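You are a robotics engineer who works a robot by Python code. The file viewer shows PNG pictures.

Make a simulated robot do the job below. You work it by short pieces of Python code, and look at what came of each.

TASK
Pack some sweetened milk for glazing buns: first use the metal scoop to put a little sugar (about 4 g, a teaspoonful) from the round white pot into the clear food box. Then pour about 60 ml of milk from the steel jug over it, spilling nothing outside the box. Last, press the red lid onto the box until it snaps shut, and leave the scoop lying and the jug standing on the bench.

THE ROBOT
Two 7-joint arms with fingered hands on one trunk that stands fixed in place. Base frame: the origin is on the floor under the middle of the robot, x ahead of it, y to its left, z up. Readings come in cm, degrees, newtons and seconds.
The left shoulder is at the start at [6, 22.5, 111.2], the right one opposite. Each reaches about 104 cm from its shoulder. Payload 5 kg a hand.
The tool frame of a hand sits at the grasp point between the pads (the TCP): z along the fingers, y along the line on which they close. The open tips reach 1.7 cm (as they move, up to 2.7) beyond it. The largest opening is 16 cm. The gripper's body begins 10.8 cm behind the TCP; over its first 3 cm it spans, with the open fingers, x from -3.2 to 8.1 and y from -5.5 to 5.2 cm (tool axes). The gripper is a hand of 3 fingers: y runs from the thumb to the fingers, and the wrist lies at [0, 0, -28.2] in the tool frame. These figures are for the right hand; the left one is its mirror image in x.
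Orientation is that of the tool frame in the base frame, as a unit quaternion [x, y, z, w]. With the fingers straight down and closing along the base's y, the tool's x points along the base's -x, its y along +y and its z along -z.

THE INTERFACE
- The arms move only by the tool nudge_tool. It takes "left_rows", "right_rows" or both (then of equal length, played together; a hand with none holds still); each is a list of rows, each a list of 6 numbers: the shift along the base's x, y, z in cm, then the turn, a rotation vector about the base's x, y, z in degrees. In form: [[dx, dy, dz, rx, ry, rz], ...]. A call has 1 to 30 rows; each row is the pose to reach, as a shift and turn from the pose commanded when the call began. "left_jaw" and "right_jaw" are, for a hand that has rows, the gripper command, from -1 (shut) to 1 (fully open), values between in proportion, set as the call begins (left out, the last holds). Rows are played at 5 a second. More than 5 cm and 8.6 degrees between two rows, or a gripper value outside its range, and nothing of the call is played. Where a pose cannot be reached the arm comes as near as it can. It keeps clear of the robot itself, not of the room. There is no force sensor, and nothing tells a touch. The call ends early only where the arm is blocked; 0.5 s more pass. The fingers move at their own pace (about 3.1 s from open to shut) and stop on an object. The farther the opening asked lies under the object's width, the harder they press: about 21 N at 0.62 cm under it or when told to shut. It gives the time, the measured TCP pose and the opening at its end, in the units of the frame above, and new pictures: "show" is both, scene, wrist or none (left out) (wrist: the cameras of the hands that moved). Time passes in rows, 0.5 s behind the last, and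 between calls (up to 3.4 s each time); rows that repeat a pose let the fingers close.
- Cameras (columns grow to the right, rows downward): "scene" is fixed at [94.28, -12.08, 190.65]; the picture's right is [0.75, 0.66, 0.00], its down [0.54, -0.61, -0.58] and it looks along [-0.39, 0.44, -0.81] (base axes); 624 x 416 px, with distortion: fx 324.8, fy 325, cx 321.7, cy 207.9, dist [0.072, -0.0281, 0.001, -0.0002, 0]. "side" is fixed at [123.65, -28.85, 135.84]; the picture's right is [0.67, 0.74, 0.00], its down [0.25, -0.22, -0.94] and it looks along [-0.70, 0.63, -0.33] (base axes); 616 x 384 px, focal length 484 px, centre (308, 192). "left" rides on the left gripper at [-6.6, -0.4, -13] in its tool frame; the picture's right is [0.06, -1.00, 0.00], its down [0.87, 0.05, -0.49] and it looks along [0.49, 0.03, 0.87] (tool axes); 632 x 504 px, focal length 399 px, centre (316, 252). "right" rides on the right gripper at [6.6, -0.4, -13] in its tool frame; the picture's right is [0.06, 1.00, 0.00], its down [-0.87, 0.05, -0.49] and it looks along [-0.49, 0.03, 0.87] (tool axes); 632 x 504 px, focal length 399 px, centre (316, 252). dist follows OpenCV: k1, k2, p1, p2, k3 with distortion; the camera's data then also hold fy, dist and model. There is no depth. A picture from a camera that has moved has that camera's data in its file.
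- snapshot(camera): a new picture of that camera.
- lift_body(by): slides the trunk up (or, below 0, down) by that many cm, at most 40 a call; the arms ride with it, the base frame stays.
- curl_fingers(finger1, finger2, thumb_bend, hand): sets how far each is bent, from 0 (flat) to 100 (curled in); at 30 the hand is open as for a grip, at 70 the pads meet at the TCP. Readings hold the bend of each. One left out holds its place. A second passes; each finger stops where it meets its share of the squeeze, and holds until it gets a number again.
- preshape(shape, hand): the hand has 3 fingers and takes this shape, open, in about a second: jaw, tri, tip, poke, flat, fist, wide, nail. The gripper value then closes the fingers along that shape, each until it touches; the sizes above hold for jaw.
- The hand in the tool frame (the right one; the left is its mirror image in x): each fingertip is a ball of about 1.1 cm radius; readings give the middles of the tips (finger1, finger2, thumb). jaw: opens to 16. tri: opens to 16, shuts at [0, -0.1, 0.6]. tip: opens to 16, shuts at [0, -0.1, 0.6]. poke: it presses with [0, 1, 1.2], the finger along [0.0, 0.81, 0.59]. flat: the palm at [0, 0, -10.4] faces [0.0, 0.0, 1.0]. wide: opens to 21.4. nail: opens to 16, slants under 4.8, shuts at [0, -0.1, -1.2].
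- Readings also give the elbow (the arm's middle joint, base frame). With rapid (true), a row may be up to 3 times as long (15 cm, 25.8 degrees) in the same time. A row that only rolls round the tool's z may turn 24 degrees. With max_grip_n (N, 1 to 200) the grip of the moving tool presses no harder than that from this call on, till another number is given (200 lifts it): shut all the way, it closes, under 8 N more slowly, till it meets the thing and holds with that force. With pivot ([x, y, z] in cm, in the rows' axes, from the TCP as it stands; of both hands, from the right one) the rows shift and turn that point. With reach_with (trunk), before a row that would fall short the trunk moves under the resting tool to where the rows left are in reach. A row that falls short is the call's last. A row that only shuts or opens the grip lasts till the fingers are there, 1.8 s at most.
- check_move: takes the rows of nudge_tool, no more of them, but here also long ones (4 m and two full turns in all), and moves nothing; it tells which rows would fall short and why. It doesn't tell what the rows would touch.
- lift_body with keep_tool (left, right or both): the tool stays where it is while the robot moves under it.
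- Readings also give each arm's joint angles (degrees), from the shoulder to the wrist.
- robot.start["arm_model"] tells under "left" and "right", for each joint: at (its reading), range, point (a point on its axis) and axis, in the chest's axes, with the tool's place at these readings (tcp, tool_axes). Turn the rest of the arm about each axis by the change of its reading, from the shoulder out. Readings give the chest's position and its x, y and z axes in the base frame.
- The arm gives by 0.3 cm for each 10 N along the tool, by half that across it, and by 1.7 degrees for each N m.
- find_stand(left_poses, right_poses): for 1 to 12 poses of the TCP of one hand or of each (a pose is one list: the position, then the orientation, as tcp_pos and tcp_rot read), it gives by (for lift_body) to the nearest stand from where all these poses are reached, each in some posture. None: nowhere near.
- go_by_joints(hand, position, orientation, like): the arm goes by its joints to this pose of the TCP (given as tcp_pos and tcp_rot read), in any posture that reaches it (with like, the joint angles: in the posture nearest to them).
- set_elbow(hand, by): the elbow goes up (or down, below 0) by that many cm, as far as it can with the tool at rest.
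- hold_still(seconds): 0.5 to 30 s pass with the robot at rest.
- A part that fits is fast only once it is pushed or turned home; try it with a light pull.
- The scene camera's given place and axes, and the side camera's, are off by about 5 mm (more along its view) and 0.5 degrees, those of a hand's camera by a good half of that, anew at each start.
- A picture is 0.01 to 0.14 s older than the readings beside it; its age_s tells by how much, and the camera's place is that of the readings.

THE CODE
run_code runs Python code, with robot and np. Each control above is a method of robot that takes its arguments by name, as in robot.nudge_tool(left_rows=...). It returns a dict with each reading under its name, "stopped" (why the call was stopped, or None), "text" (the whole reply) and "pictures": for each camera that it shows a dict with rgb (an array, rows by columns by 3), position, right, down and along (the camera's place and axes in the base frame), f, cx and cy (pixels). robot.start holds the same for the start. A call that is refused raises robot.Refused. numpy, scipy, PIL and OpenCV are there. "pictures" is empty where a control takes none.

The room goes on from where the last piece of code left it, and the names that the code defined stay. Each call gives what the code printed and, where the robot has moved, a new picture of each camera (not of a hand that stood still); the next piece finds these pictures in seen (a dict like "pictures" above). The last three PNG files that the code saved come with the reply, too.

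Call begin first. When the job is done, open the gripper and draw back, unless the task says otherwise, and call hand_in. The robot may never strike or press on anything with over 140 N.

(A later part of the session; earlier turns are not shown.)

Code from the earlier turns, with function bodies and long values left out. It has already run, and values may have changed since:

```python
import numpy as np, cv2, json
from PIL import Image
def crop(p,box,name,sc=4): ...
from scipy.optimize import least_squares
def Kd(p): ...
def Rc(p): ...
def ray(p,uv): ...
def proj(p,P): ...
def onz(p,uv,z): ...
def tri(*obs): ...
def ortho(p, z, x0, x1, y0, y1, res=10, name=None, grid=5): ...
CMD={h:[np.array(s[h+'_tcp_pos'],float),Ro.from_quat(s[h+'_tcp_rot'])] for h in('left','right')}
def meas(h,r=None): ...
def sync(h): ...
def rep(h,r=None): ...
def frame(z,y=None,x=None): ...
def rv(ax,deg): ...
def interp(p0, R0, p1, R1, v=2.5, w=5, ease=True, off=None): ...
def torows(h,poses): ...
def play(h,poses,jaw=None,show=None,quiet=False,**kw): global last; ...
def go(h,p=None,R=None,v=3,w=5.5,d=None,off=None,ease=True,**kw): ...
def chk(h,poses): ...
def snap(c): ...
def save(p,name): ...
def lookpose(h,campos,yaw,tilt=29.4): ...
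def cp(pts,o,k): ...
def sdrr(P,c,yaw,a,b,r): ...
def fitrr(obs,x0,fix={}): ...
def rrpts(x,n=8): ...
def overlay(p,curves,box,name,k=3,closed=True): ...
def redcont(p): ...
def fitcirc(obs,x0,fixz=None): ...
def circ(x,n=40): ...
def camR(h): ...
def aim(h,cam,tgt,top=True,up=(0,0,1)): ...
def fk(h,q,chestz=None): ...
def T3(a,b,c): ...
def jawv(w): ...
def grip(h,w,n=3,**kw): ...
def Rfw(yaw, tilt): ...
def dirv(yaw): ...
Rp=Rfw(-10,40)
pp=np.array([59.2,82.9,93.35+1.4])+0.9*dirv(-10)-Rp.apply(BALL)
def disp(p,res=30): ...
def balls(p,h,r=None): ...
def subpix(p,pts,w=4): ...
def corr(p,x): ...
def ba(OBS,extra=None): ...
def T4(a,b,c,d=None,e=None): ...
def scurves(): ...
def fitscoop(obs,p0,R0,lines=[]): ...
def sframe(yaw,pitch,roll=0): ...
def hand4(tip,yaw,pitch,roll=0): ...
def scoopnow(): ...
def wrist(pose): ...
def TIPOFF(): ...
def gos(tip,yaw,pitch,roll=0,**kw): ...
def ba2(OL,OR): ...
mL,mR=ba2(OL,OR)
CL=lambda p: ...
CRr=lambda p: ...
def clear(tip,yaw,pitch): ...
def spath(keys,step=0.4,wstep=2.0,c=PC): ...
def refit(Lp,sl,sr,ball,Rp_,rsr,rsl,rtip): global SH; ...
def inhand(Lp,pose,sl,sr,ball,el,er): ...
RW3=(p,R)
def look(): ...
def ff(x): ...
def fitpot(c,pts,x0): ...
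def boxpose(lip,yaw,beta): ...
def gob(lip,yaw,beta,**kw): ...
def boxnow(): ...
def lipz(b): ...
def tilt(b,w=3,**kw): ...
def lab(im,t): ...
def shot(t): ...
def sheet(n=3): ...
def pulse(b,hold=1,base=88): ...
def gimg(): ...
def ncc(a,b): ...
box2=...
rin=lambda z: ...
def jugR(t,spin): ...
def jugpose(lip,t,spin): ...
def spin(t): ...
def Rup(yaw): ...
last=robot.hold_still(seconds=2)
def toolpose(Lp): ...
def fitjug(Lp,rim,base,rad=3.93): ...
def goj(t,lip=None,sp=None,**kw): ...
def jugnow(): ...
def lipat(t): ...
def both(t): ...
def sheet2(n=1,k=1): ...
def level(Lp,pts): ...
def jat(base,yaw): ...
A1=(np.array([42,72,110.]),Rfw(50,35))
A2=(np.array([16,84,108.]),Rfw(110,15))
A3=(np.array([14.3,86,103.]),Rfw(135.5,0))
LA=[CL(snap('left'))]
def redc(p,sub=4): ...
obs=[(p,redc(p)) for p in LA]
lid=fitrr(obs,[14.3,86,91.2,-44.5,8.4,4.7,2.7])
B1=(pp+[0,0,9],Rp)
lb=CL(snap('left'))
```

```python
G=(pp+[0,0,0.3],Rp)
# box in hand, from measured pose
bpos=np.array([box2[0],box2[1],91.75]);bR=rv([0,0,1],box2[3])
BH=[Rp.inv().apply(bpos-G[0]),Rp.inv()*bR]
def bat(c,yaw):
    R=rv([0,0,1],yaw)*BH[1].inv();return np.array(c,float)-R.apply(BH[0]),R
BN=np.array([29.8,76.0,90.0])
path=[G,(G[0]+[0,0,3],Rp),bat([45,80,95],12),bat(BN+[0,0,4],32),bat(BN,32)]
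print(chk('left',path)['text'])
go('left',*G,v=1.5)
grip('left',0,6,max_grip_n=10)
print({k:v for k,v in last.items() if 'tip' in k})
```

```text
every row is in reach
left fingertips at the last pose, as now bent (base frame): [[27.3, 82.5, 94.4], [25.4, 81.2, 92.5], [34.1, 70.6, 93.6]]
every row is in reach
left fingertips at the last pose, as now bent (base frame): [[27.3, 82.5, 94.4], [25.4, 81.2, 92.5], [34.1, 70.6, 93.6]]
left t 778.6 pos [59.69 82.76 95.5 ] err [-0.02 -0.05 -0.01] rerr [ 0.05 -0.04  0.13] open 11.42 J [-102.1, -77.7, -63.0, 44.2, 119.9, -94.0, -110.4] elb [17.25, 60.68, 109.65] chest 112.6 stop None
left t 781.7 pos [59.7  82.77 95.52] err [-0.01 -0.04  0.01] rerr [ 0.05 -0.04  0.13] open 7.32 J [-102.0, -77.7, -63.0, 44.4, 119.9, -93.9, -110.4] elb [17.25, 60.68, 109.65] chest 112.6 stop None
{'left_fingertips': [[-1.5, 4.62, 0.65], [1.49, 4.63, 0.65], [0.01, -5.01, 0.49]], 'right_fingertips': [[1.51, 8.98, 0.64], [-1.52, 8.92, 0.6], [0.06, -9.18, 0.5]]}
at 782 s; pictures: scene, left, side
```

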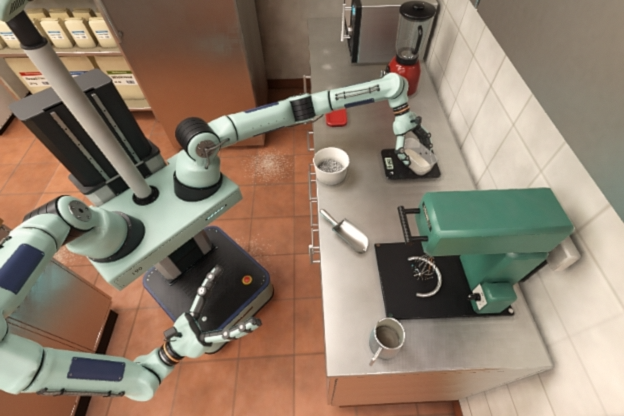

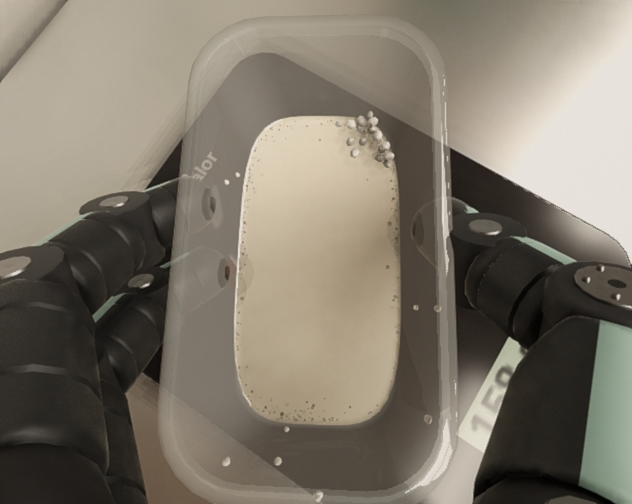

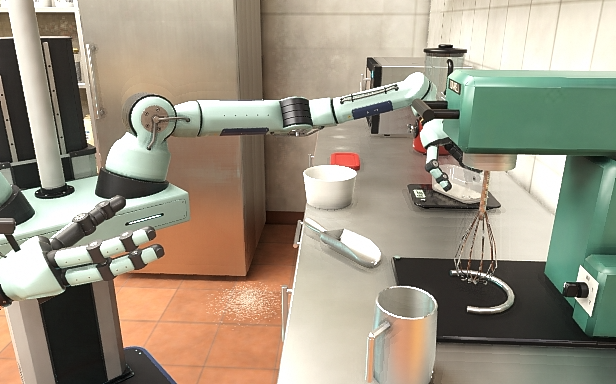

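```python
l0=snap('left')
go('left',G[0]+[0,0,3],Rp,v=0.6)
l1=CL(snap('left'))
b,R=boxnow()
rimpts=b+R.apply(rrpts([0,0,5.59,0,8.27,4.59,2.6]))
overlay(l1,[rimpts],(100,0,532,504),'a.png',2)
```

```text
left t 783.6 pos [59.74 82.66 98.5 ] err [ 0.03 -0.15 -0.01] rerr [ 0.05 -0.04  0.13] open 7.32 J [-102.9, -75.2, -62.5, 43.1, 121.6, -96.3, -108.7] elb [17.9, 61.09, 111.34] chest 112.6 stop None
at 784 s; pictures: scene, left, side, a.png
```

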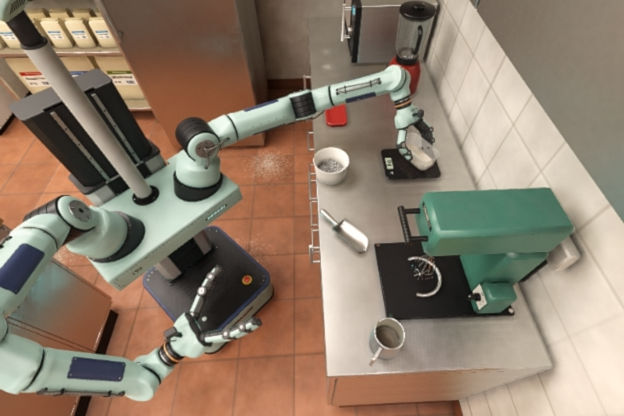

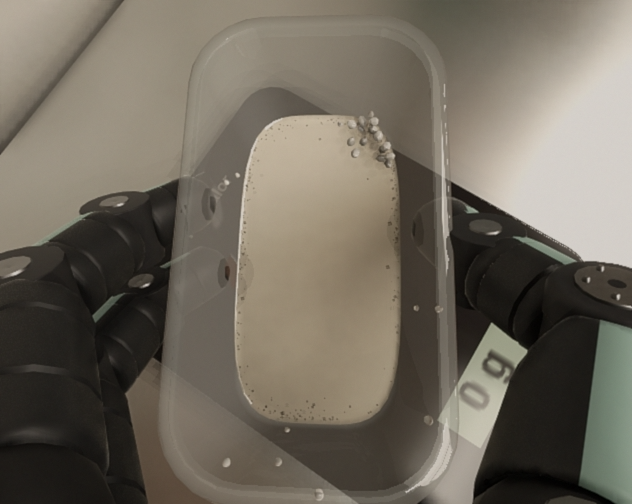

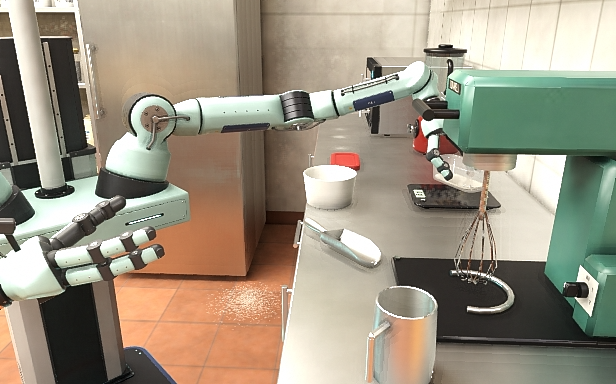

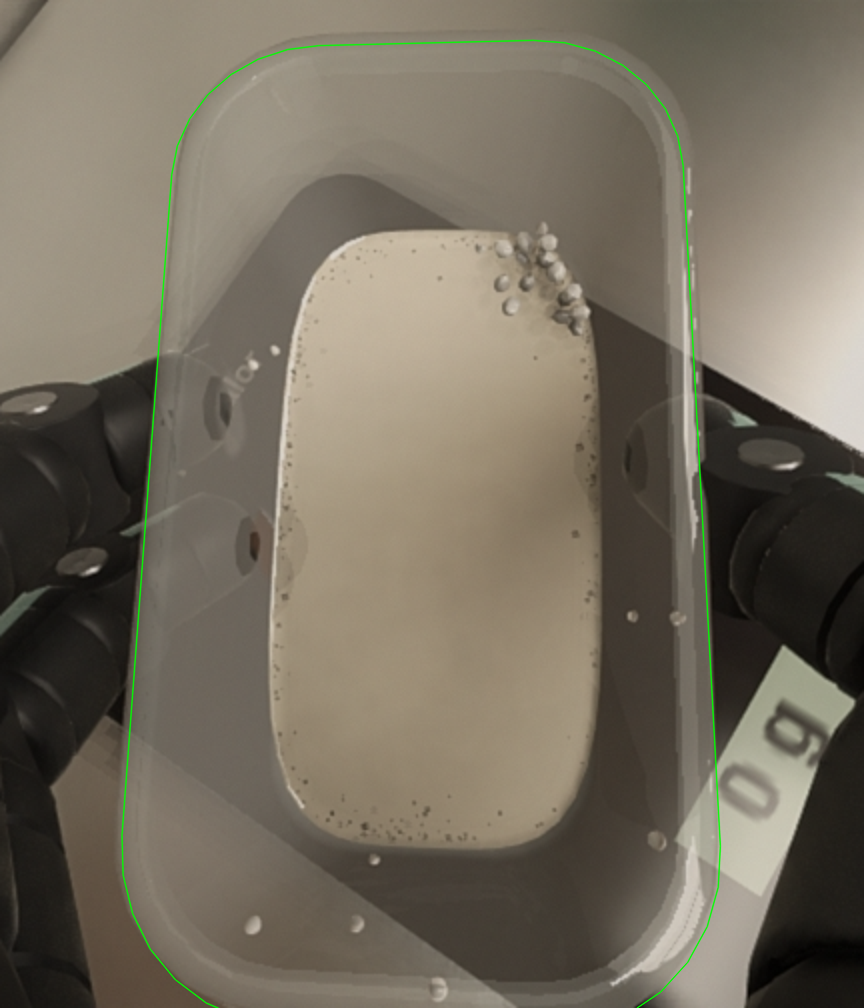

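```python
go('left',*bat([45,80,95],10),v=1.3,w=2)
l1=CL(snap('left'))
go('left',*bat(BN+[0,0,2.5],32),v=1.3,w=2)
l2=CL(snap('left'))
b,R=boxnow()
rimpts=b+R.apply(rrpts([0,0,5.59,0,8.27,4.59,2.6]))
overlay(l2,[rimpts],(100,0,532,504),'a.png',2)
```

```text
left t 787.5 pos [45.18 80.02 98.75] err [ 0.02 -0.12 -0.01] rerr [ 0.01 -0.    0.05] open 7.31 J [-68.1, -68.6, -73.8, 91.8, 115.9, -69.2, -76.8] elb [-4.17, 61.83, 114.84] chest 112.3 stop None
left t 791.8 pos [30.02 76.07 96.45] err [ 0.12 -0.12  0.19] rerr [-0.11 -0.02  0.  ] open 7.31 J [-42.6, -67.2, -72.5, 120.2, 97.1, -60.1, -45.3] elb [-18.5, 53.96, 118.84] chest 112.47 stop None
at 792 s; pictures: scene, left, side, a.png
```

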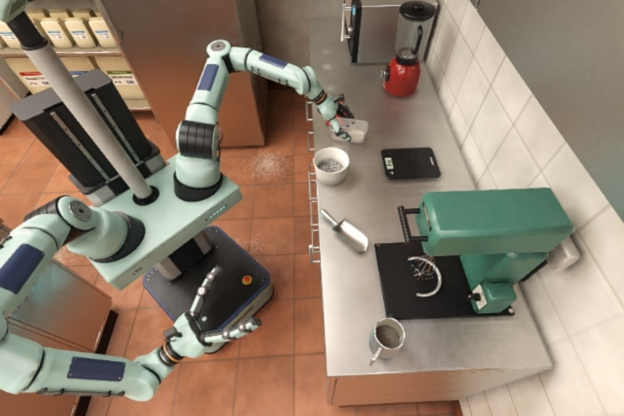

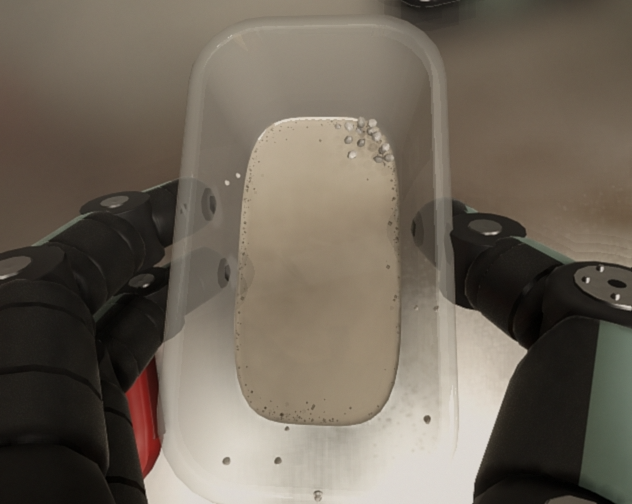

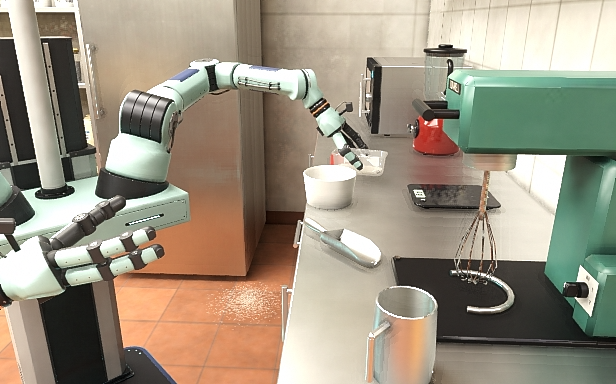

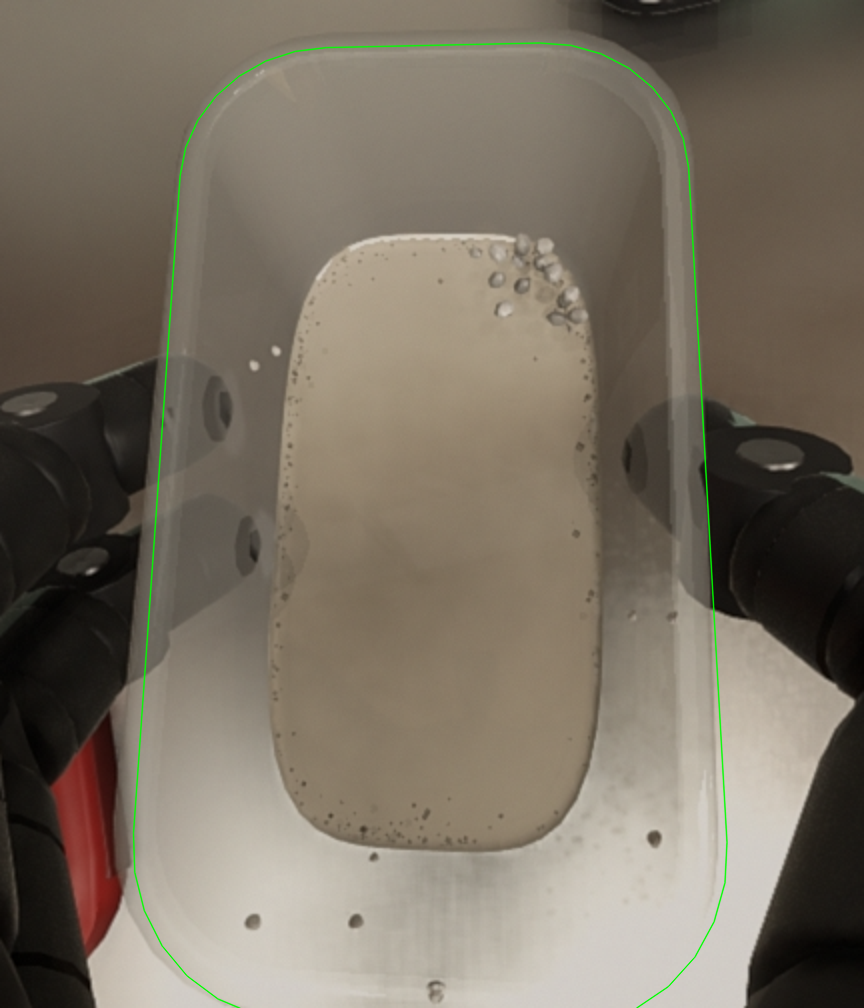

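```python
go('left',*bat(BN+[0,0,0.4],32),v=0.5)
go('left',*bat(BN+[0,0,-0.15],32),v=0.2)
grip('left',8.8,3)
grip('left',11.5,3)
p,R=CMD['left']
go('left',p+[0,0,9],R,v=1.5)
LB=[CL(snap('left'))]
box3=np.array([BN[0],BN[1],95.59,32,8.27,4.59,2.6])
overlay(LB[0],[rrpts(box3)],(150,80,480,470),'a.png',3)
```

```text
left t 793.7 pos [29.9  76.21 94.28] err [-0.    0.02  0.12] rerr [-0.11 -0.02  0.  ] open 7.31 J [-42.4, -66.2, -76.3, 120.6, 93.7, -55.7, -45.1] elb [-18.22, 53.89, 119.16] chest 112.42 stop None
left t 794.7 pos [30.   76.12 93.79] err [ 0.1  -0.07  0.18] rerr [-0.07 -0.12 -0.01] open 7.31 J [-42.6, -66.7, -76.9, 120.7, 92.7, -55.4, -44.9] elb [-18.24, 54.01, 118.36] chest 112.42 stop None
left t 796.3 pos [29.92 76.28 93.7 ] err [0.02 0.09 0.09] rerr [-0.11 -0.13  0.09] open 8.77 J [-42.6, -66.7, -77.1, 120.6, 92.6, -55.3, -44.9] elb [-18.3, 54.14, 118.73] chest 112.42 stop None
left t 797.9 pos [29.92 76.28 93.7 ] err [0.02 0.09 0.09] rerr [-0.11 -0.13  0.09] open 11.24 J [-42.6, -66.7, -77.1, 120.7, 92.6, -55.4, -44.9] elb [-18.3, 54.14, 118.73] chest 112.42 stop None
left t 800.0 pos [ 29.95  75.99 102.5 ] err [ 0.05 -0.2  -0.11] rerr [-0.11 -0.13  0.09] open 11.24 J [-39.1, -59.3, -68.1, 118.3, 107.1, -58.0, -48.6] elb [-17.92, 52.49, 124.85] chest 112.77 stop None
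at 800 s; pictures: scene, left, side, a.png
```

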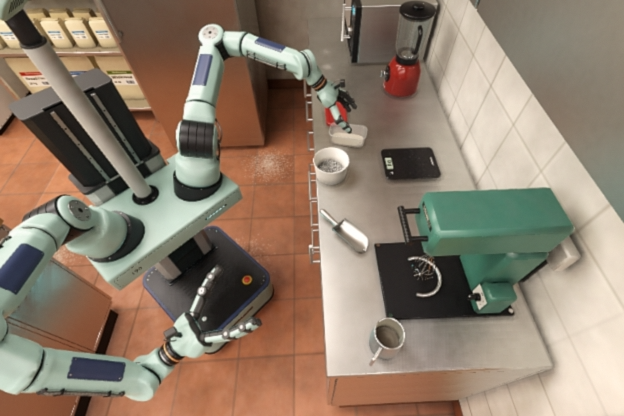

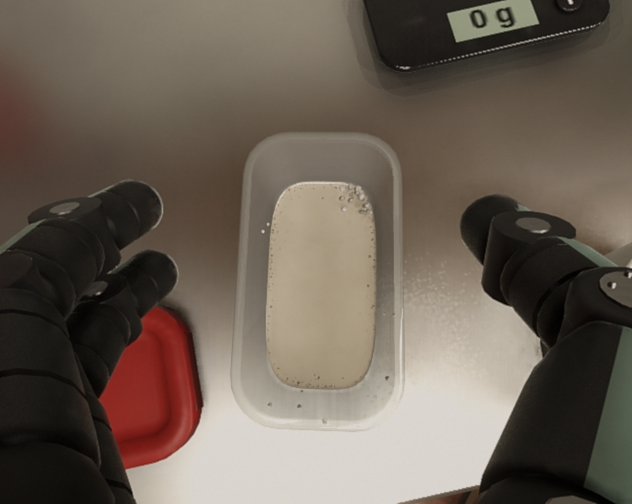

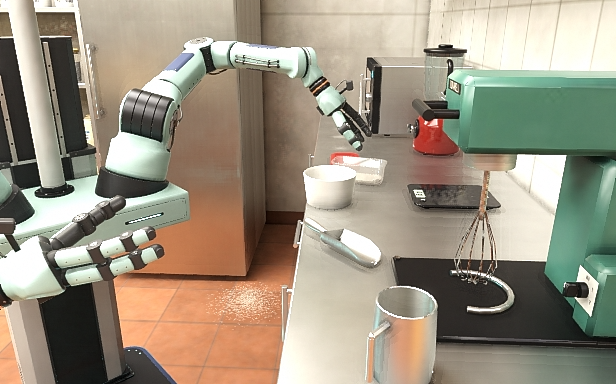

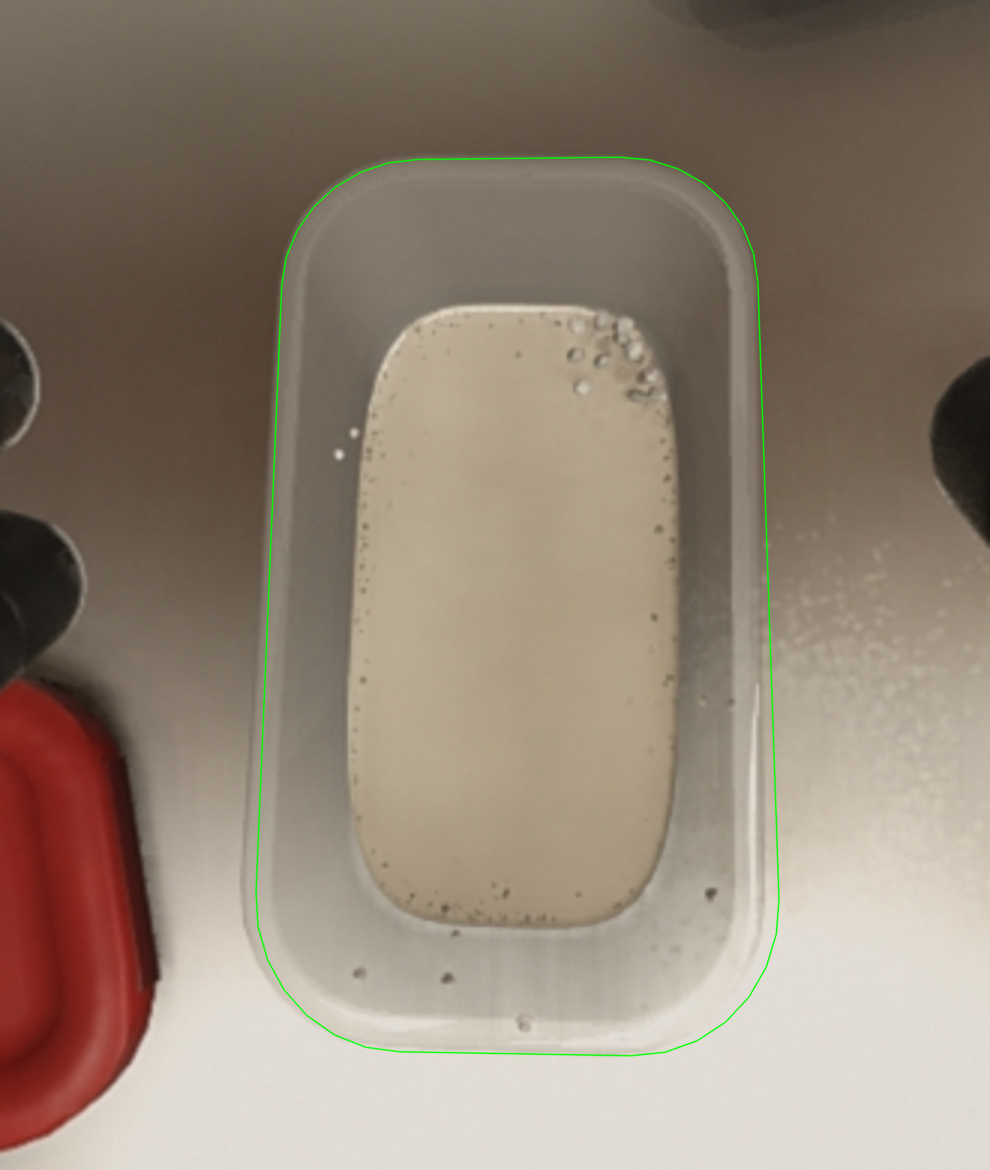

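```python
go('left',[29.8,76,108],Rfw(31,20),jaw=1)
LB.append(CL(snap('left')))
go('left',np.array([29.8,76,107])+2*dirv(31),Rfw(31,0))
LB.append(CL(snap('left')))
overlay(LB[1],[rrpts(box3)],(170,20,470,400),'a.png',3)
overlay(LB[2],[rrpts(box3)],(170,0,470,380),'b.png',3)
```

```text
left t 801.6 pos [ 30.    75.84 108.21] err [ 0.2  -0.16  0.21] rerr [-0.35 -0.17 -0.09] open 15.81 J [-47.6, -43.6, -70.5, 97.7, 142.1, -82.4, -58.9] elb [-9.65, 53.28, 132.96] chest 112.64 stop None
left t 803.1 pos [ 31.49  76.93 107.13] err [-0.02 -0.1   0.13] rerr [-0.14  0.08 -0.15] open 15.81 J [-73.1, -37.1, -94.6, 75.8, 159.5, -107.5, -55.0] elb [2.54, 56.53, 133.66] chest 112.64 stop None
at 803 s; pictures: scene, left, side, a.png, b.png
```

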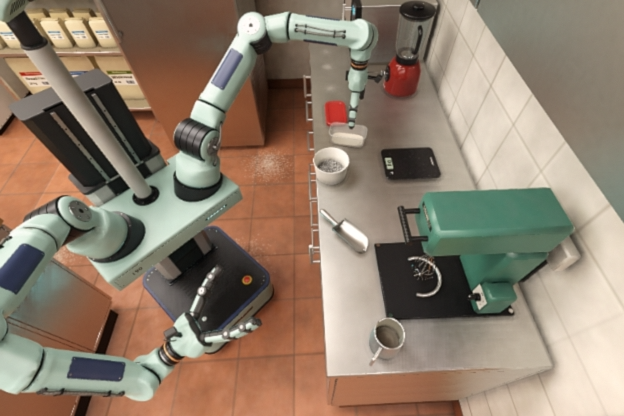

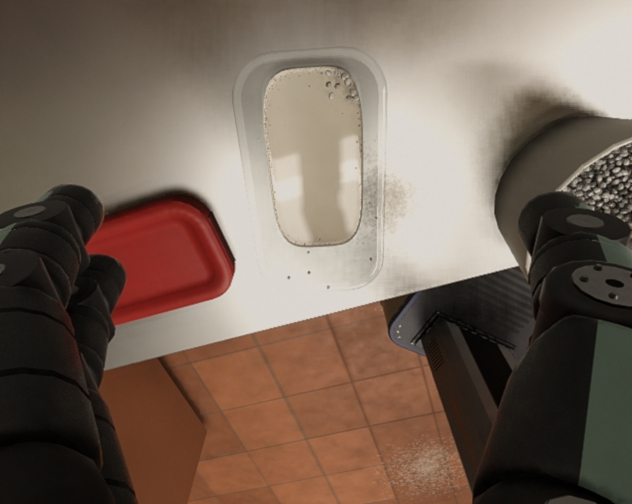

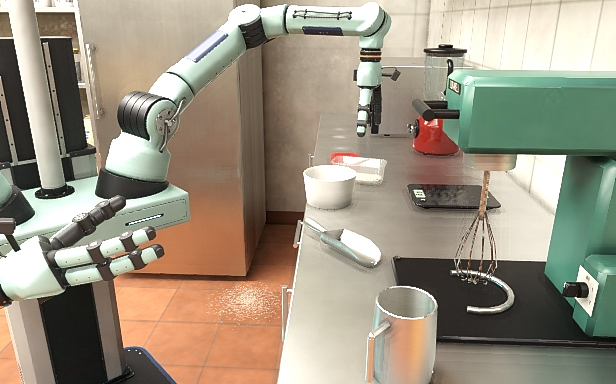

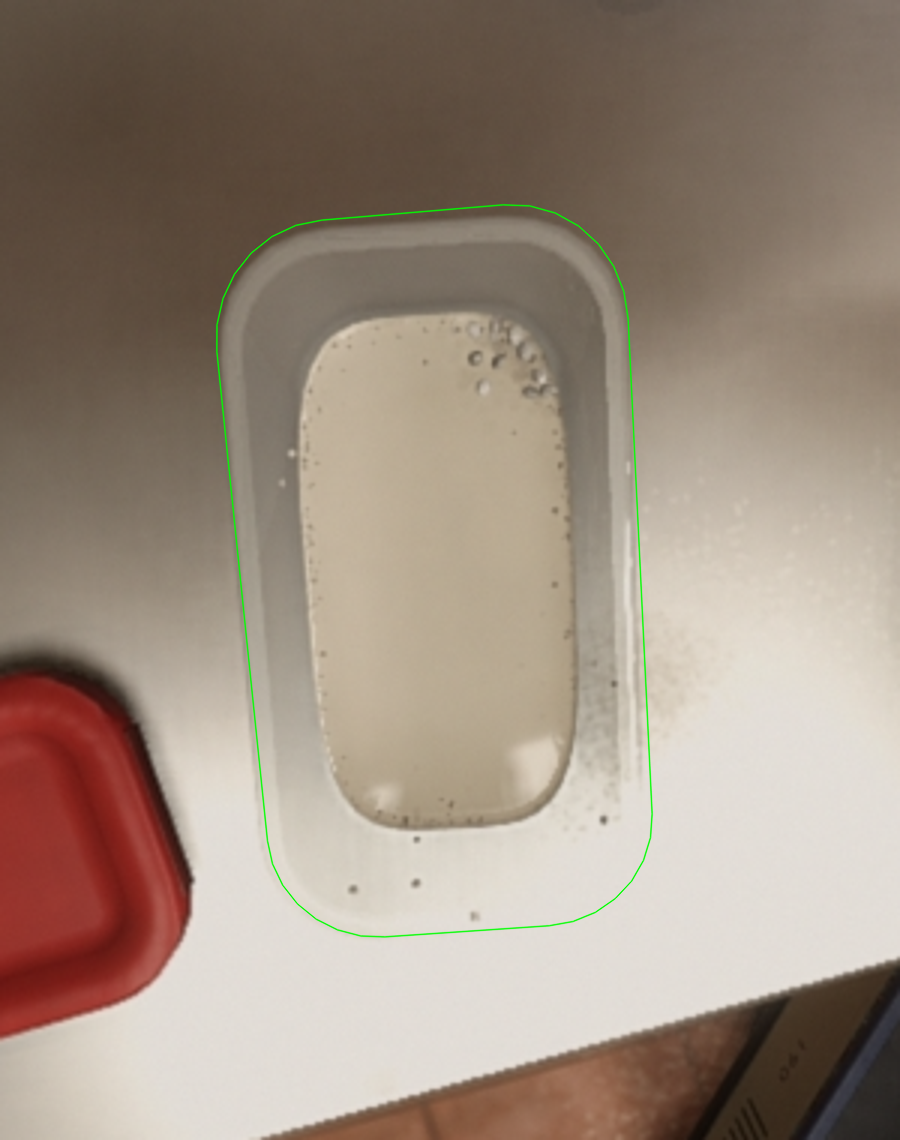

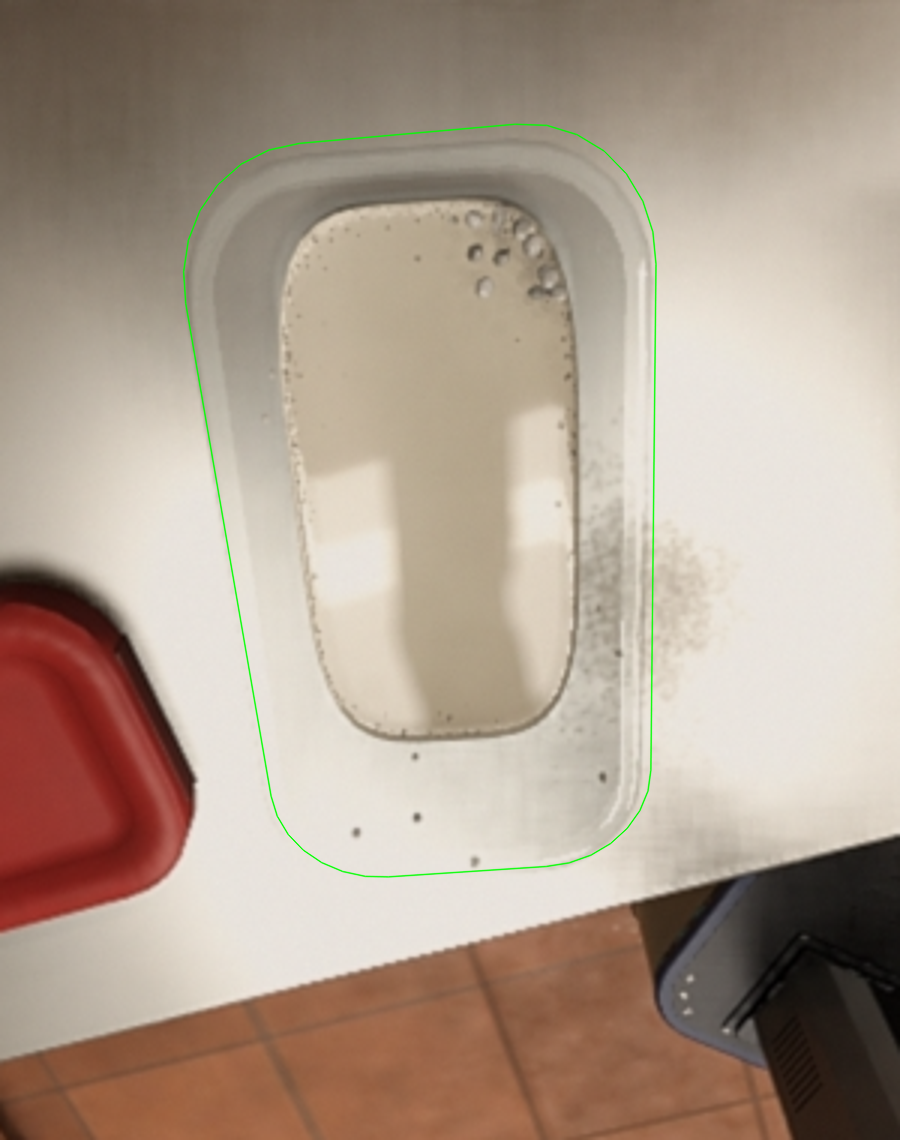

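```python
from scipy.ndimage import map_coordinates, gaussian_filter
def rrdense(x,n=90):
    P=rrpts(x,12);P=np.vstack([P,P[:1]]);s=np.r_[0,np.cumsum(np.linalg.norm(np.diff(P,axis=0),axis=1))]
    t=np.linspace(0,s[-1],n,endpoint=False);return np.stack([np.interp(t,s,P[:,i]) for i in range(3)],1)
def unwrap(p,x,rng=1.2,n=360,m=97):
    P=rrdense(x,n);T=np.roll(P,-1,0)-np.roll(P,1,0);T/=np.linalg.norm(T,axis=1)[:,None];N=np.stack([T[:,1],-T[:,0],0*T[:,0]],1)
    d=np.linspace(-rng,rng,m);Q=P[None]+d[:,None,None]*N[None]
    uv=proj(p,Q.reshape(-1,3));g=p['rgb'].astype(float).mean(2)
    I=map_coordinates(g,[uv[:,1],uv[:,0]],order=3,mode='nearest').reshape(m,n)
    return I,d,Q
pts0=np.array([(450,156),(600,156),(320,195),(279,300),(267,500),(255,700),(243,880),(275,990),(420,1050),(600,1056),(740,995),(769,900),(759,450),(754,290),(715,192)])/3+[150-.33,80-.33]
pts1=np.array([(350,222),(480,213),(250,265),(222,360),(232,520),(246,700),(259,830),(300,915),(625,320),(633,500),(640,700),(590,243)])/3+[170-.33,20-.33]
pts2=np.array([(340,153),(500,139),(230,190),(188,290),(208,440),(652,280),(648,450),(645,650),(610,168)])/3+[170-.33,-.33]
box3=fitrr(list(zip(LB,[pts0,pts1,pts2])),box3)
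rows=[]
for p in LB:
    I,d,Q=unwrap(p,box3)
    Gd=gaussian_filter(np.log(I+5),(1,2),order=(1,0));im=np.clip(128+Gd*12000,0,255).astype('u1')
    im=cv2.cvtColor(cv2.resize(im,(1440,291)),cv2.COLOR_GRAY2RGB);im[145,::6]=(0,255,0);rows.append(im)
Image.fromarray(np.vstack(rows)).save('a.png')
```

```text
{'cx': 29.71, 'cy': 76.04, 'z': 96.1, 'yaw': 31.03, 'a': 8.1, 'b': 4.48, 'r': 2.55} rms 0.034
at 803 s; pictures: a.png
```

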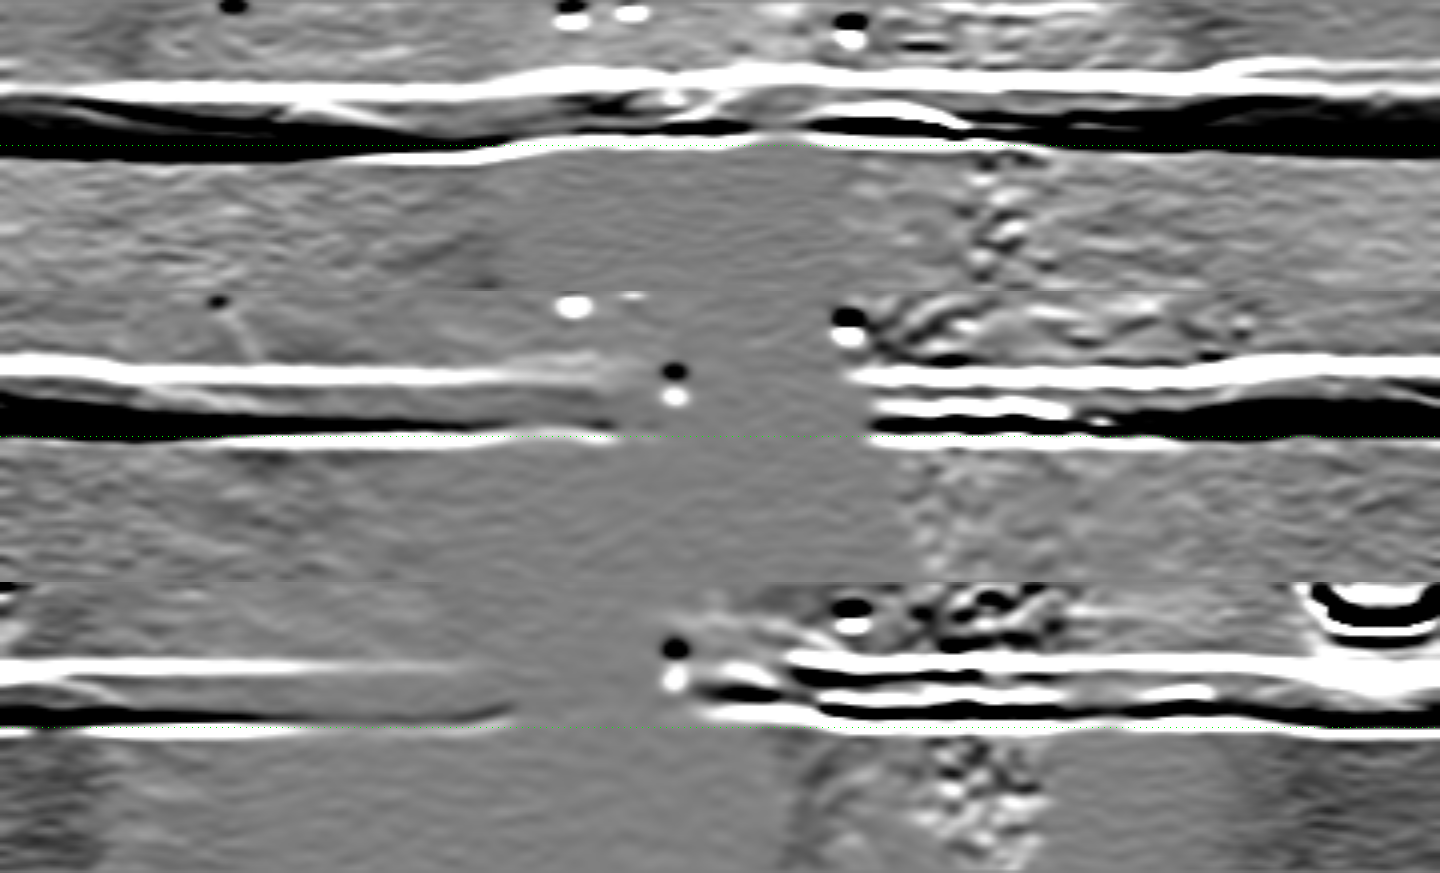

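```python
C3=np.array([29.75,76.03,0])
V=[(C3+[0,0,106]+3*dirv(y),Rfw(y,0)) for y in (121,211)]
print(chk('left',V)['text'])
for v in V:
    go('left',*v,w=8);robot.hold_still(seconds=0.5);LB.append(CL(snap('left')))
overlay(LB[3],[rrpts(box3)],(130,40,500,300),'a.png',3)
overlay(LB[4],[rrpts(box3)],(170,20,470,340),'b.png',3)
```

```text
left hand would fall short: row 2 (row 2: joint 5, 7 at its end (1 is at the shoulder); short by 0.2 cm and 13.0 degrees; another posture of the arm reaches the last pose; with reach_with the robot looks for a place from which the rows are in reach)
left fingertips at the last pose, as now bent (base frame): [[30.6, 65.9, 105.5], [33.1, 67.4, 105.5], [22.5, 82.3, 105.7]]
left hand would fall short: row 2 (row 2: joint 5, 7 at its end (1 is at the shoulder); short by 0.2 cm and 13.0 degrees; another posture of the arm reaches the last pose; with reach_with the robot looks for a place from which the rows are in reach)
left fingertips at the last pose, as now bent (base frame): [[30.6, 65.9, 105.5], [33.1, 67.4, 105.5], [22.5, 82.3, 105.7]]
left t 806.8 pos [ 28.08  78.67 106.23] err [-0.12  0.07  0.23] rerr [-0.01 -0.26  0.33] open 15.81 J [-68.8, -35.2, -97.8, 76.6, 160.5, -102.0, 27.6] elb [0.88, 55.48, 135.1] chest 112.59 stop None
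left t 811.1 pos [ 27.24  74.3  106.15] err [ 0.06 -0.18  0.15] rerr [0.11 0.03 0.21] open 15.81 J [-59.9, -32.0, -91.4, 87.3, 160.2, -96.8, 119.2] elb [-1.36, 53.25, 137.6] chest 112.49 stop None
at 812 s; pictures: scene, left, side, a.png, b.png
```

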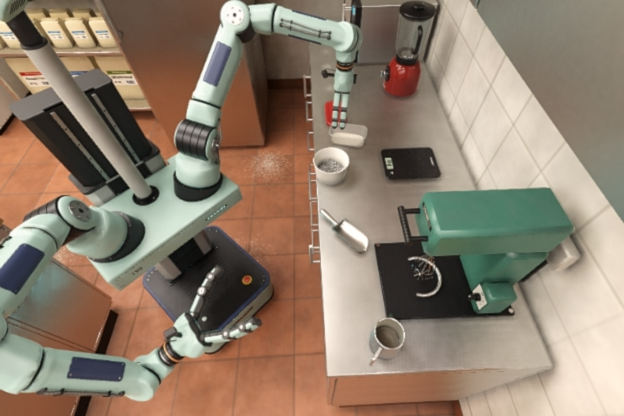

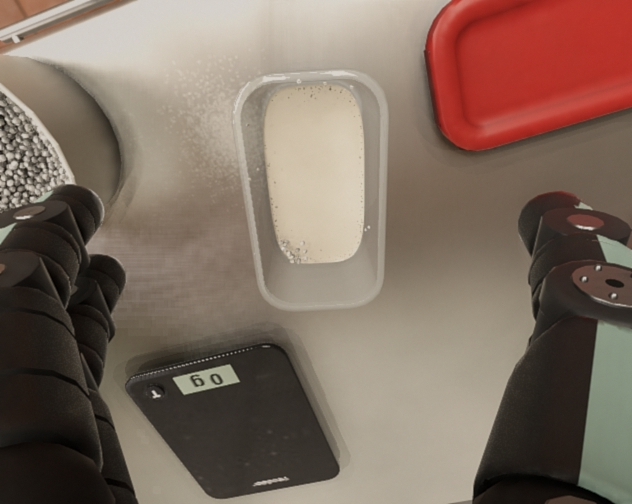

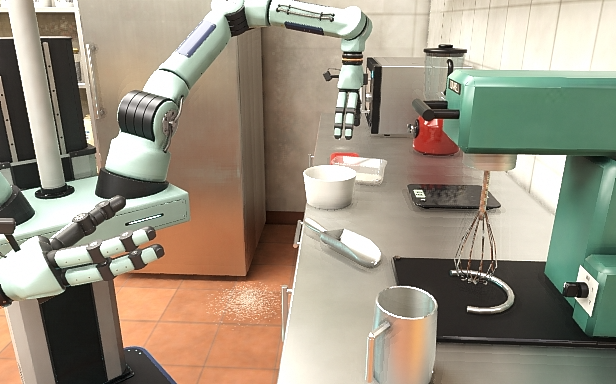

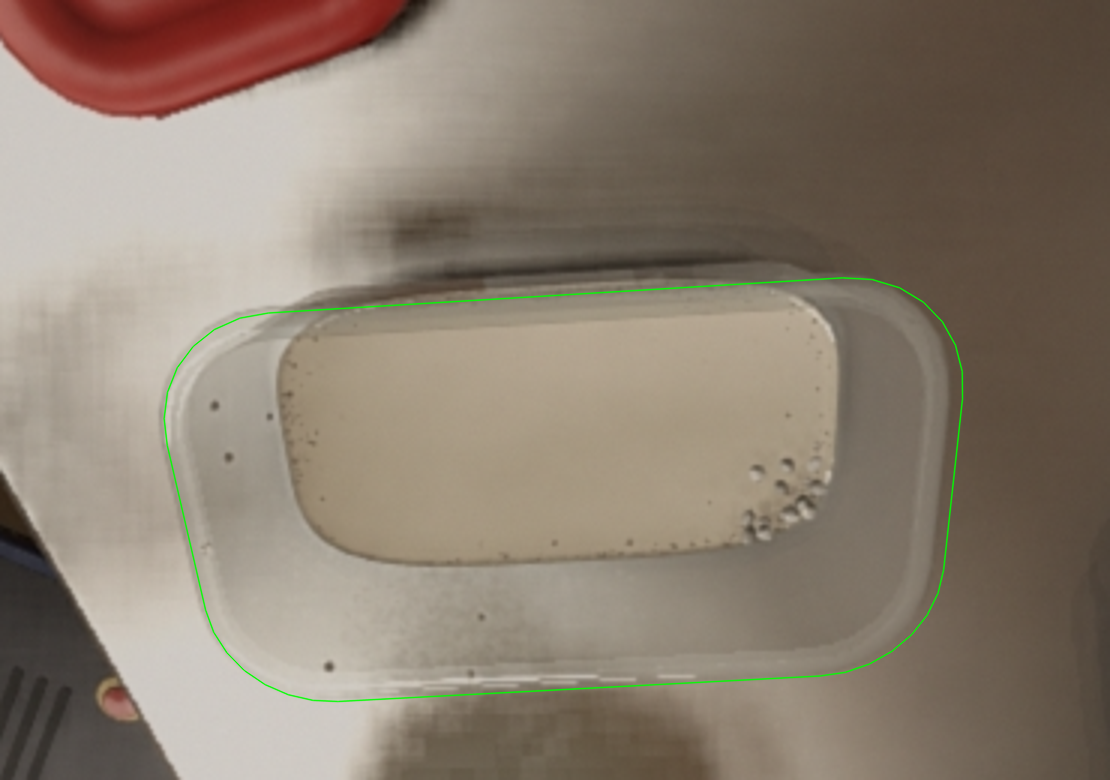

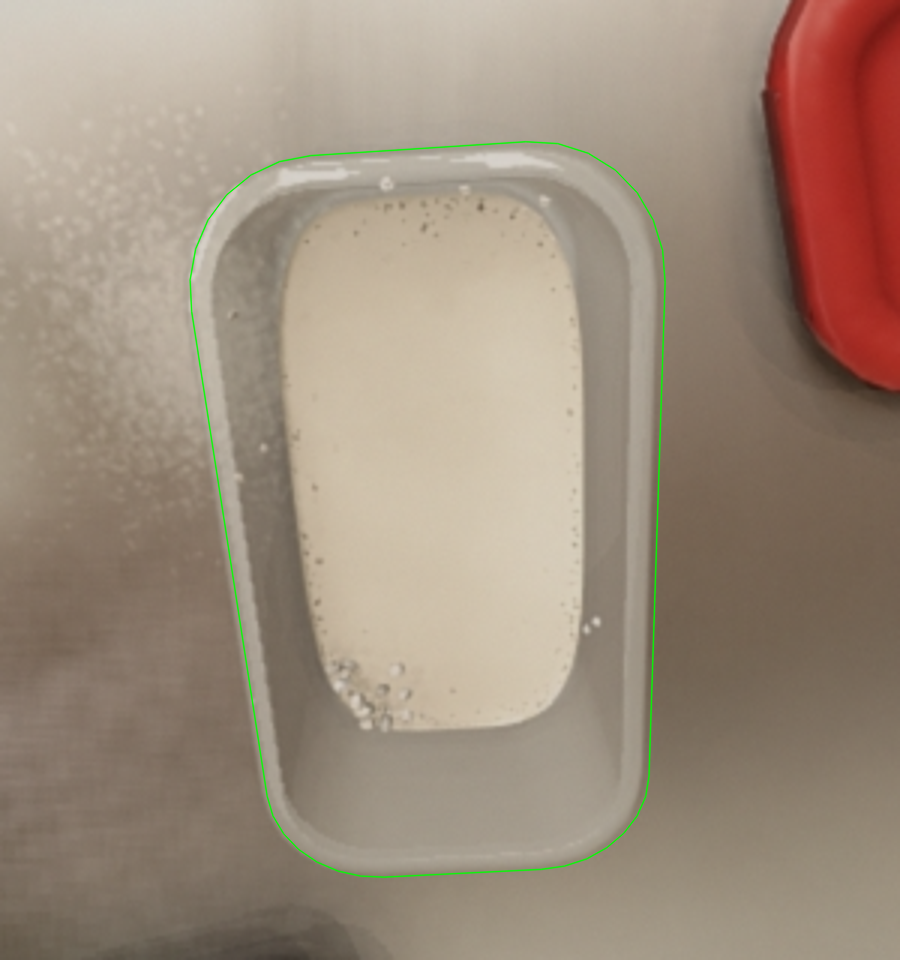

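```python
pts3=np.array([(160,420),(180,520),(205,620),(260,686),(400,699),(700,683),(900,640),(945,520),(955,380),(915,297),(700,289),(450,302),(200,335)])/3+[130-.33,40-.33]
pts4=np.array([(350,153),(500,143),(610,165),(664,270),(657,520),(650,760),(610,848),(520,869),(390,877),(300,850),(262,780),(226,550),(191,300),(225,195)])/3+[170-.33,20-.33]
OB=list(zip(LB,[pts0,pts1,pts2,pts3,pts4]))
box3=fitrr(OB,box3)
for o in OB: fitrr([o],box3,dict(z=box3[2],a=box3[4],b=box3[5],r=box3[6]))
def ortho(p,c,z,half=3.0,res=0.05):
    a=np.arange(-half,half,res);X,Y=np.meshgrid(a,a);P=np.stack([X+c[0],Y+c[1],X*0+z],-1).reshape(-1,3)
    uv=proj(p,P);I=map_coordinates(p['rgb'].astype(float).mean(2),[uv[:,1],uv[:,0]],order=3,mode='nearest').reshape(X.shape)
    return I
def hp(I): J=gaussian_filter(I,1)-gaussian_filter(I,5);return (J-J.mean())/J.std()
c=onz(LB[4],(205,105),90);print(c)
for i,j in ((0,4),(1,4),(0,1),(2,4)):
    zs=np.arange(89,91.5,0.05);sc_=[]
    for z in zs:
        A=hp(ortho(LB[i],c,z,2.5));B=hp(ortho(LB[j],c,z,2.0))
        m=cv2.matchTemplate(A.astype('f4'),B.astype('f4'),cv2.TM_CCOEFF_NORMED);k=np.unravel_index(m.argmax(),m.shape);sc_.append((m.max(),(k[1]-10)*0.05,(k[0]-10)*0.05))
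    print(i,j,[(round(z,2),round(float(s[0]),2),round(s[1],2),round(s[2],2)) for z,s in zip(zs,sc_)][10:40:4])
print(mL,mR)
```

```text
{'cx': 29.69, 'cy': 76.03, 'z': 96.16, 'yaw': 31.07, 'a': 8.09, 'b': 4.47, 'r': 2.54} rms 0.041
{'cx': 29.7, 'cy': 76.05, 'z': 96.16, 'yaw': 31.21, 'a': 8.09, 'b': 4.47, 'r': 2.54} rms 0.019
{'cx': 29.69, 'cy': 76.02, 'z': 96.16, 'yaw': 30.84, 'a': 8.09, 'b': 4.47, 'r': 2.54} rms 0.034
{'cx': 29.74, 'cy': 76.05, 'z': 96.16, 'yaw': 31.1, 'a': 8.09, 'b': 4.47, 'r': 2.54} rms 0.038
{'cx': 29.63, 'cy': 76.0, 'z': 96.16, 'yaw': 31.22, 'a': 8.09, 'b': 4.47, 'r': 2.54} rms 0.03
{'cx': 29.7, 'cy': 76.04, 'z': 96.16, 'yaw': 31.07, 'a': 8.09, 'b': 4.47, 'r': 2.54} rms 0.029
[28.69 66.63 90.  ]
0 4 [(np.float64(89.5), 0.08, np.float64(0.3), np.float64(-0.2)), (np.float64(89.7), 0.08, np.float64(-0.5), np.float64(-0.15)), (np.float64(89.9), 0.1, np.float64(-0.5), np.float64(-0.15)), (np.float64(90.1), 0.11, np.float64(-0.45), np.float64(-0.15)), (np.float64(90.3), 0.12, np.float64(-0.4), np.float64(-0.1)), (np.float64(90.5), 0.13, np.float64(0.0), np.float64(0.1)), (np.float64(90.7), 0.13, np.float64(0.05), np.float64(0.1)), (np.float64(90.9), 0.14, np.float64(0.1), np.float64(0.15))]
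1 4 [(np.float64(89.5), 0.14, np.float64(-0.05), np.float64(-0.35)), (np.float64(89.7), 0.14, np.float64(0.0), np.float64(-0.3)), (np.float64(89.9), 0.12, np.float64(0.05), np.float64(-0.3)), (np.float64(90.1), 0.11, np.float64(0.15), np.float64(-0.25)), (np.float64(90.3), 0.1, np.float64(0.25), np.float64(-0.2)), (np.float64(90.5), 0.09, np.float64(0.3), np.float64(-0.2)), (np.float64(90.7), 0.11, np.float64(-0.2), np.float64(0.15)), (np.float64(90.9), 0.12, np.float64(-0.1), np.float64(0.2))]
0 1 [(np.float64(89.5), 0.52, np.float64(0.3), np.float64(0.0)), (np.float64(89.7), 0.49, np.float64(0.2), np.float64(-0.05)), (np.float64(89.9), 0.47, np.float64(0.2), np.float64(-0.05)), (np.float64(90.1), 0.44, np.float64(0.2), np.float64(-0.05)), (np.float64(90.3), 0.41, np.float64(0.15), np.float64(-0.05)), (np.float64(90.5), 0.36, np.float64(0.5), np.float64(0.15)), (np.float64(90.7), 0.32, np.float64(0.5), np.float64(0.15)), (np.float64(90.9), 0.3, np.float64(0.5), np.float64(0.15))]
2 4 [(np.float64(89.5), 0.13, np.float64(-0.35), np.float64(-0.45)), (np.float64(89.7), 0.13, np.float64(-0.25), np.float64(-0.4)), (np.float64(89.9), 0.13, np.float64(-0.1), np.float64(-0.3)), (np.float64(90.1), 0.13, np.float64(0.0), np.float64(-0.25)), (np.float64(90.3), 0.12, np.float64(0.1), np.float64(-0.2)), (np.float64(90.5), 0.11, np.float64(0.2), np.float64(-0.1)), (np.float64(90.7), 0.14, np.float64(0.2), np.float64(-0.5)), (np.float64(90.9), 0.14, np.float64(0.3), np.float64(-0.45))]
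[ 0.04 -0.21 -0.5   0.01  0.06 -0.04] [ 0.07 -0.15  0.42  0.07 -0.29 -0.05]
at 812 s; pictures: none, as the robot has not moved
```

```python
def edgepts(p,a,b,n=15,rng=6):
    g=gaussian_filter(p['rgb'].astype(float)[...,2],0.7);a=np.array(a,float);b=np.array(b,float);t=(b-a)/np.linalg.norm(b-a);nn=np.array([-t[1],t[0]]);out=[]
    for s in np.linspace(0,1,n):
        c=a+s*(b-a);d=np.arange(-rng,rng,0.1);uv=c+d[:,None]*nn;I=map_coordinates(g,[uv[:,1],uv[:,0]],order=3);k=np.abs(np.gradient(I)).argmax();out.append(uv[k])
    return np.array(out)
nE=np.array([0.72,0.69,0]);nE/=np.linalg.norm(nE);tE=np.array([nE[1],-nE[0],0])
views=[LA[0],LA[1],LB[1],LB[2],LB[3]]
segs=[((70,25),(230,283)),((120,10),(165,205)),((270,396),(460,343)),((130,364),(380,300)),((75,85),(120,178))]
E=[]
for p,(a,b) in zip(views,segs):
    e=edgepts(p,a,b);E.append(e)
rs=[[ray(p,uv) for uv in e] for p,e in zip(views,E)]
def f(x):
    r=[]
    for R_ in rs:
        for O,V in R_:
            P=O+V*(x[0]-O[2])/V[2];r.append(P[:2]@dirv(x[1])[:2]-x[2])
    return np.array(r)
r=least_squares(f,[90,44,61.4],loss='soft_l1',f_scale=0.1);print(r.x,np.round(r.fun.reshape(len(rs),-1),2))
print([np.round(p['position']@nE,1) for p in views],[np.round(p['position'][2],1) for p in views])
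```

```text
[90.   45.04 60.31] [[ 0.07  0.08  0.06  0.08  0.06  0.09  0.06  0.07  0.06  0.05  0.05  0.04  0.04  0.04  0.04]
 [-0.1  -0.12 -0.11 -0.11 -0.11 -0.1  -0.11 -0.1  -0.08 -0.09 -0.08 -0.09 -0.08 -0.08 -0.09]
 [ 0.02  0.02  0.02  0.02  0.02  0.   -0.    0.01 -0.    0.    0.   -0.02 -0.01 -0.04 -0.03]
 [-0.04 -0.03 -0.02  0.01 -0.01  0.01 -0.    0.02  0.    0.01 -0.02  0.01 -0.    0.03  0.  ]
 [ 0.18  0.14  0.1   0.05  0.01 -0.01  0.02  0.01 -0.    0.02  0.   -0.02  0.01 -0.   -0.02]]
[np.float64(71.3), np.float64(70.0), np.float64(76.0), np.float64(82.9), np.float64(76.6)] [np.float64(122.9), np.float64(116.5), np.float64(123.2), np.float64(120.4), np.float64(119.4)]
at 812 s; pictures: none, as the robot has not moved
```

```python
RB=aim('right',np.array([46.,44,110]),[27,77,96])
print(RB[0],wrist(RB),np.linalg.norm(wrist(RB)-[6,-22.5,112]))
RBa=(RW3[0]+[0,-6,0],RW3[1])
print(chk('right',[RBa,RB])['text'])
A3=(np.array([14.45,85.92,103.]),Rfw(134.8,0))
print(chk('left',[(A3[0]+[0,0,3],A3[1])])['text'])
go('left',A3[0]+[0,0,3],A3[1],w=8)
go('right',*RBa)
go('right',*RB,v=2)
```

```text
[ 39.42  56.24 105.57] [ 53.31  32.11 101.05] 73.07704331504802
every row is in reach
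right fingertips at the last pose, as now bent (base frame): [[47.1, 61.0, 107.1], [46.9, 61.5, 104.2], [31.3, 52.1, 105.7]]
every row is in reach
right fingertips at the last pose, as now bent (base frame): [[47.1, 61.0, 107.1], [46.9, 61.5, 104.2], [31.3, 52.1, 105.7]]
every row is in reach
left fingertips at the last pose, as now bent (base frame): [[7.0, 80.5, 105.5], [9.2, 78.4, 105.5], [21.0, 92.3, 105.7]]
every row is in reach
left fingertips at the last pose, as now bent (base frame): [[7.0, 80.5, 105.5], [9.2, 78.4, 105.5], [21.0, 92.3, 105.7]]
left t 815.0 pos [ 14.59  85.85 106.08] err [ 0.14 -0.07  0.08] rerr [ 0.    0.   -0.08] open 15.81 J [-60.1, -53.7, -73.6, 66.1, 151.0, -128.6, 44.6] elb [-6.72, 58.08, 125.55] chest 112.44 stop None
right t 818.7 pos [ 50.79  29.12 106.4 ] err [0.23 0.02 0.11] rerr [-0.06 -0.05  0.09] open 16.01 J [-5.7, 68.7, 21.9, 110.3, -44.5, -78.7, 103.6] elb [44.33, -21.18, 125.11] chest 112.54 stop None
right t 823.8 pos [ 39.52  56.24 105.52] err [ 0.1   0.   -0.05] rerr [ 0.11  0.19 -0.15] open 16.01 J [-37.9, 95.1, 19.2, 42.9, -82.1, -77.4, 166.0] elb [36.32, 3.7, 114.66] chest 112.65 stop None
at 824 s; pictures: scene, right, left, side
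```

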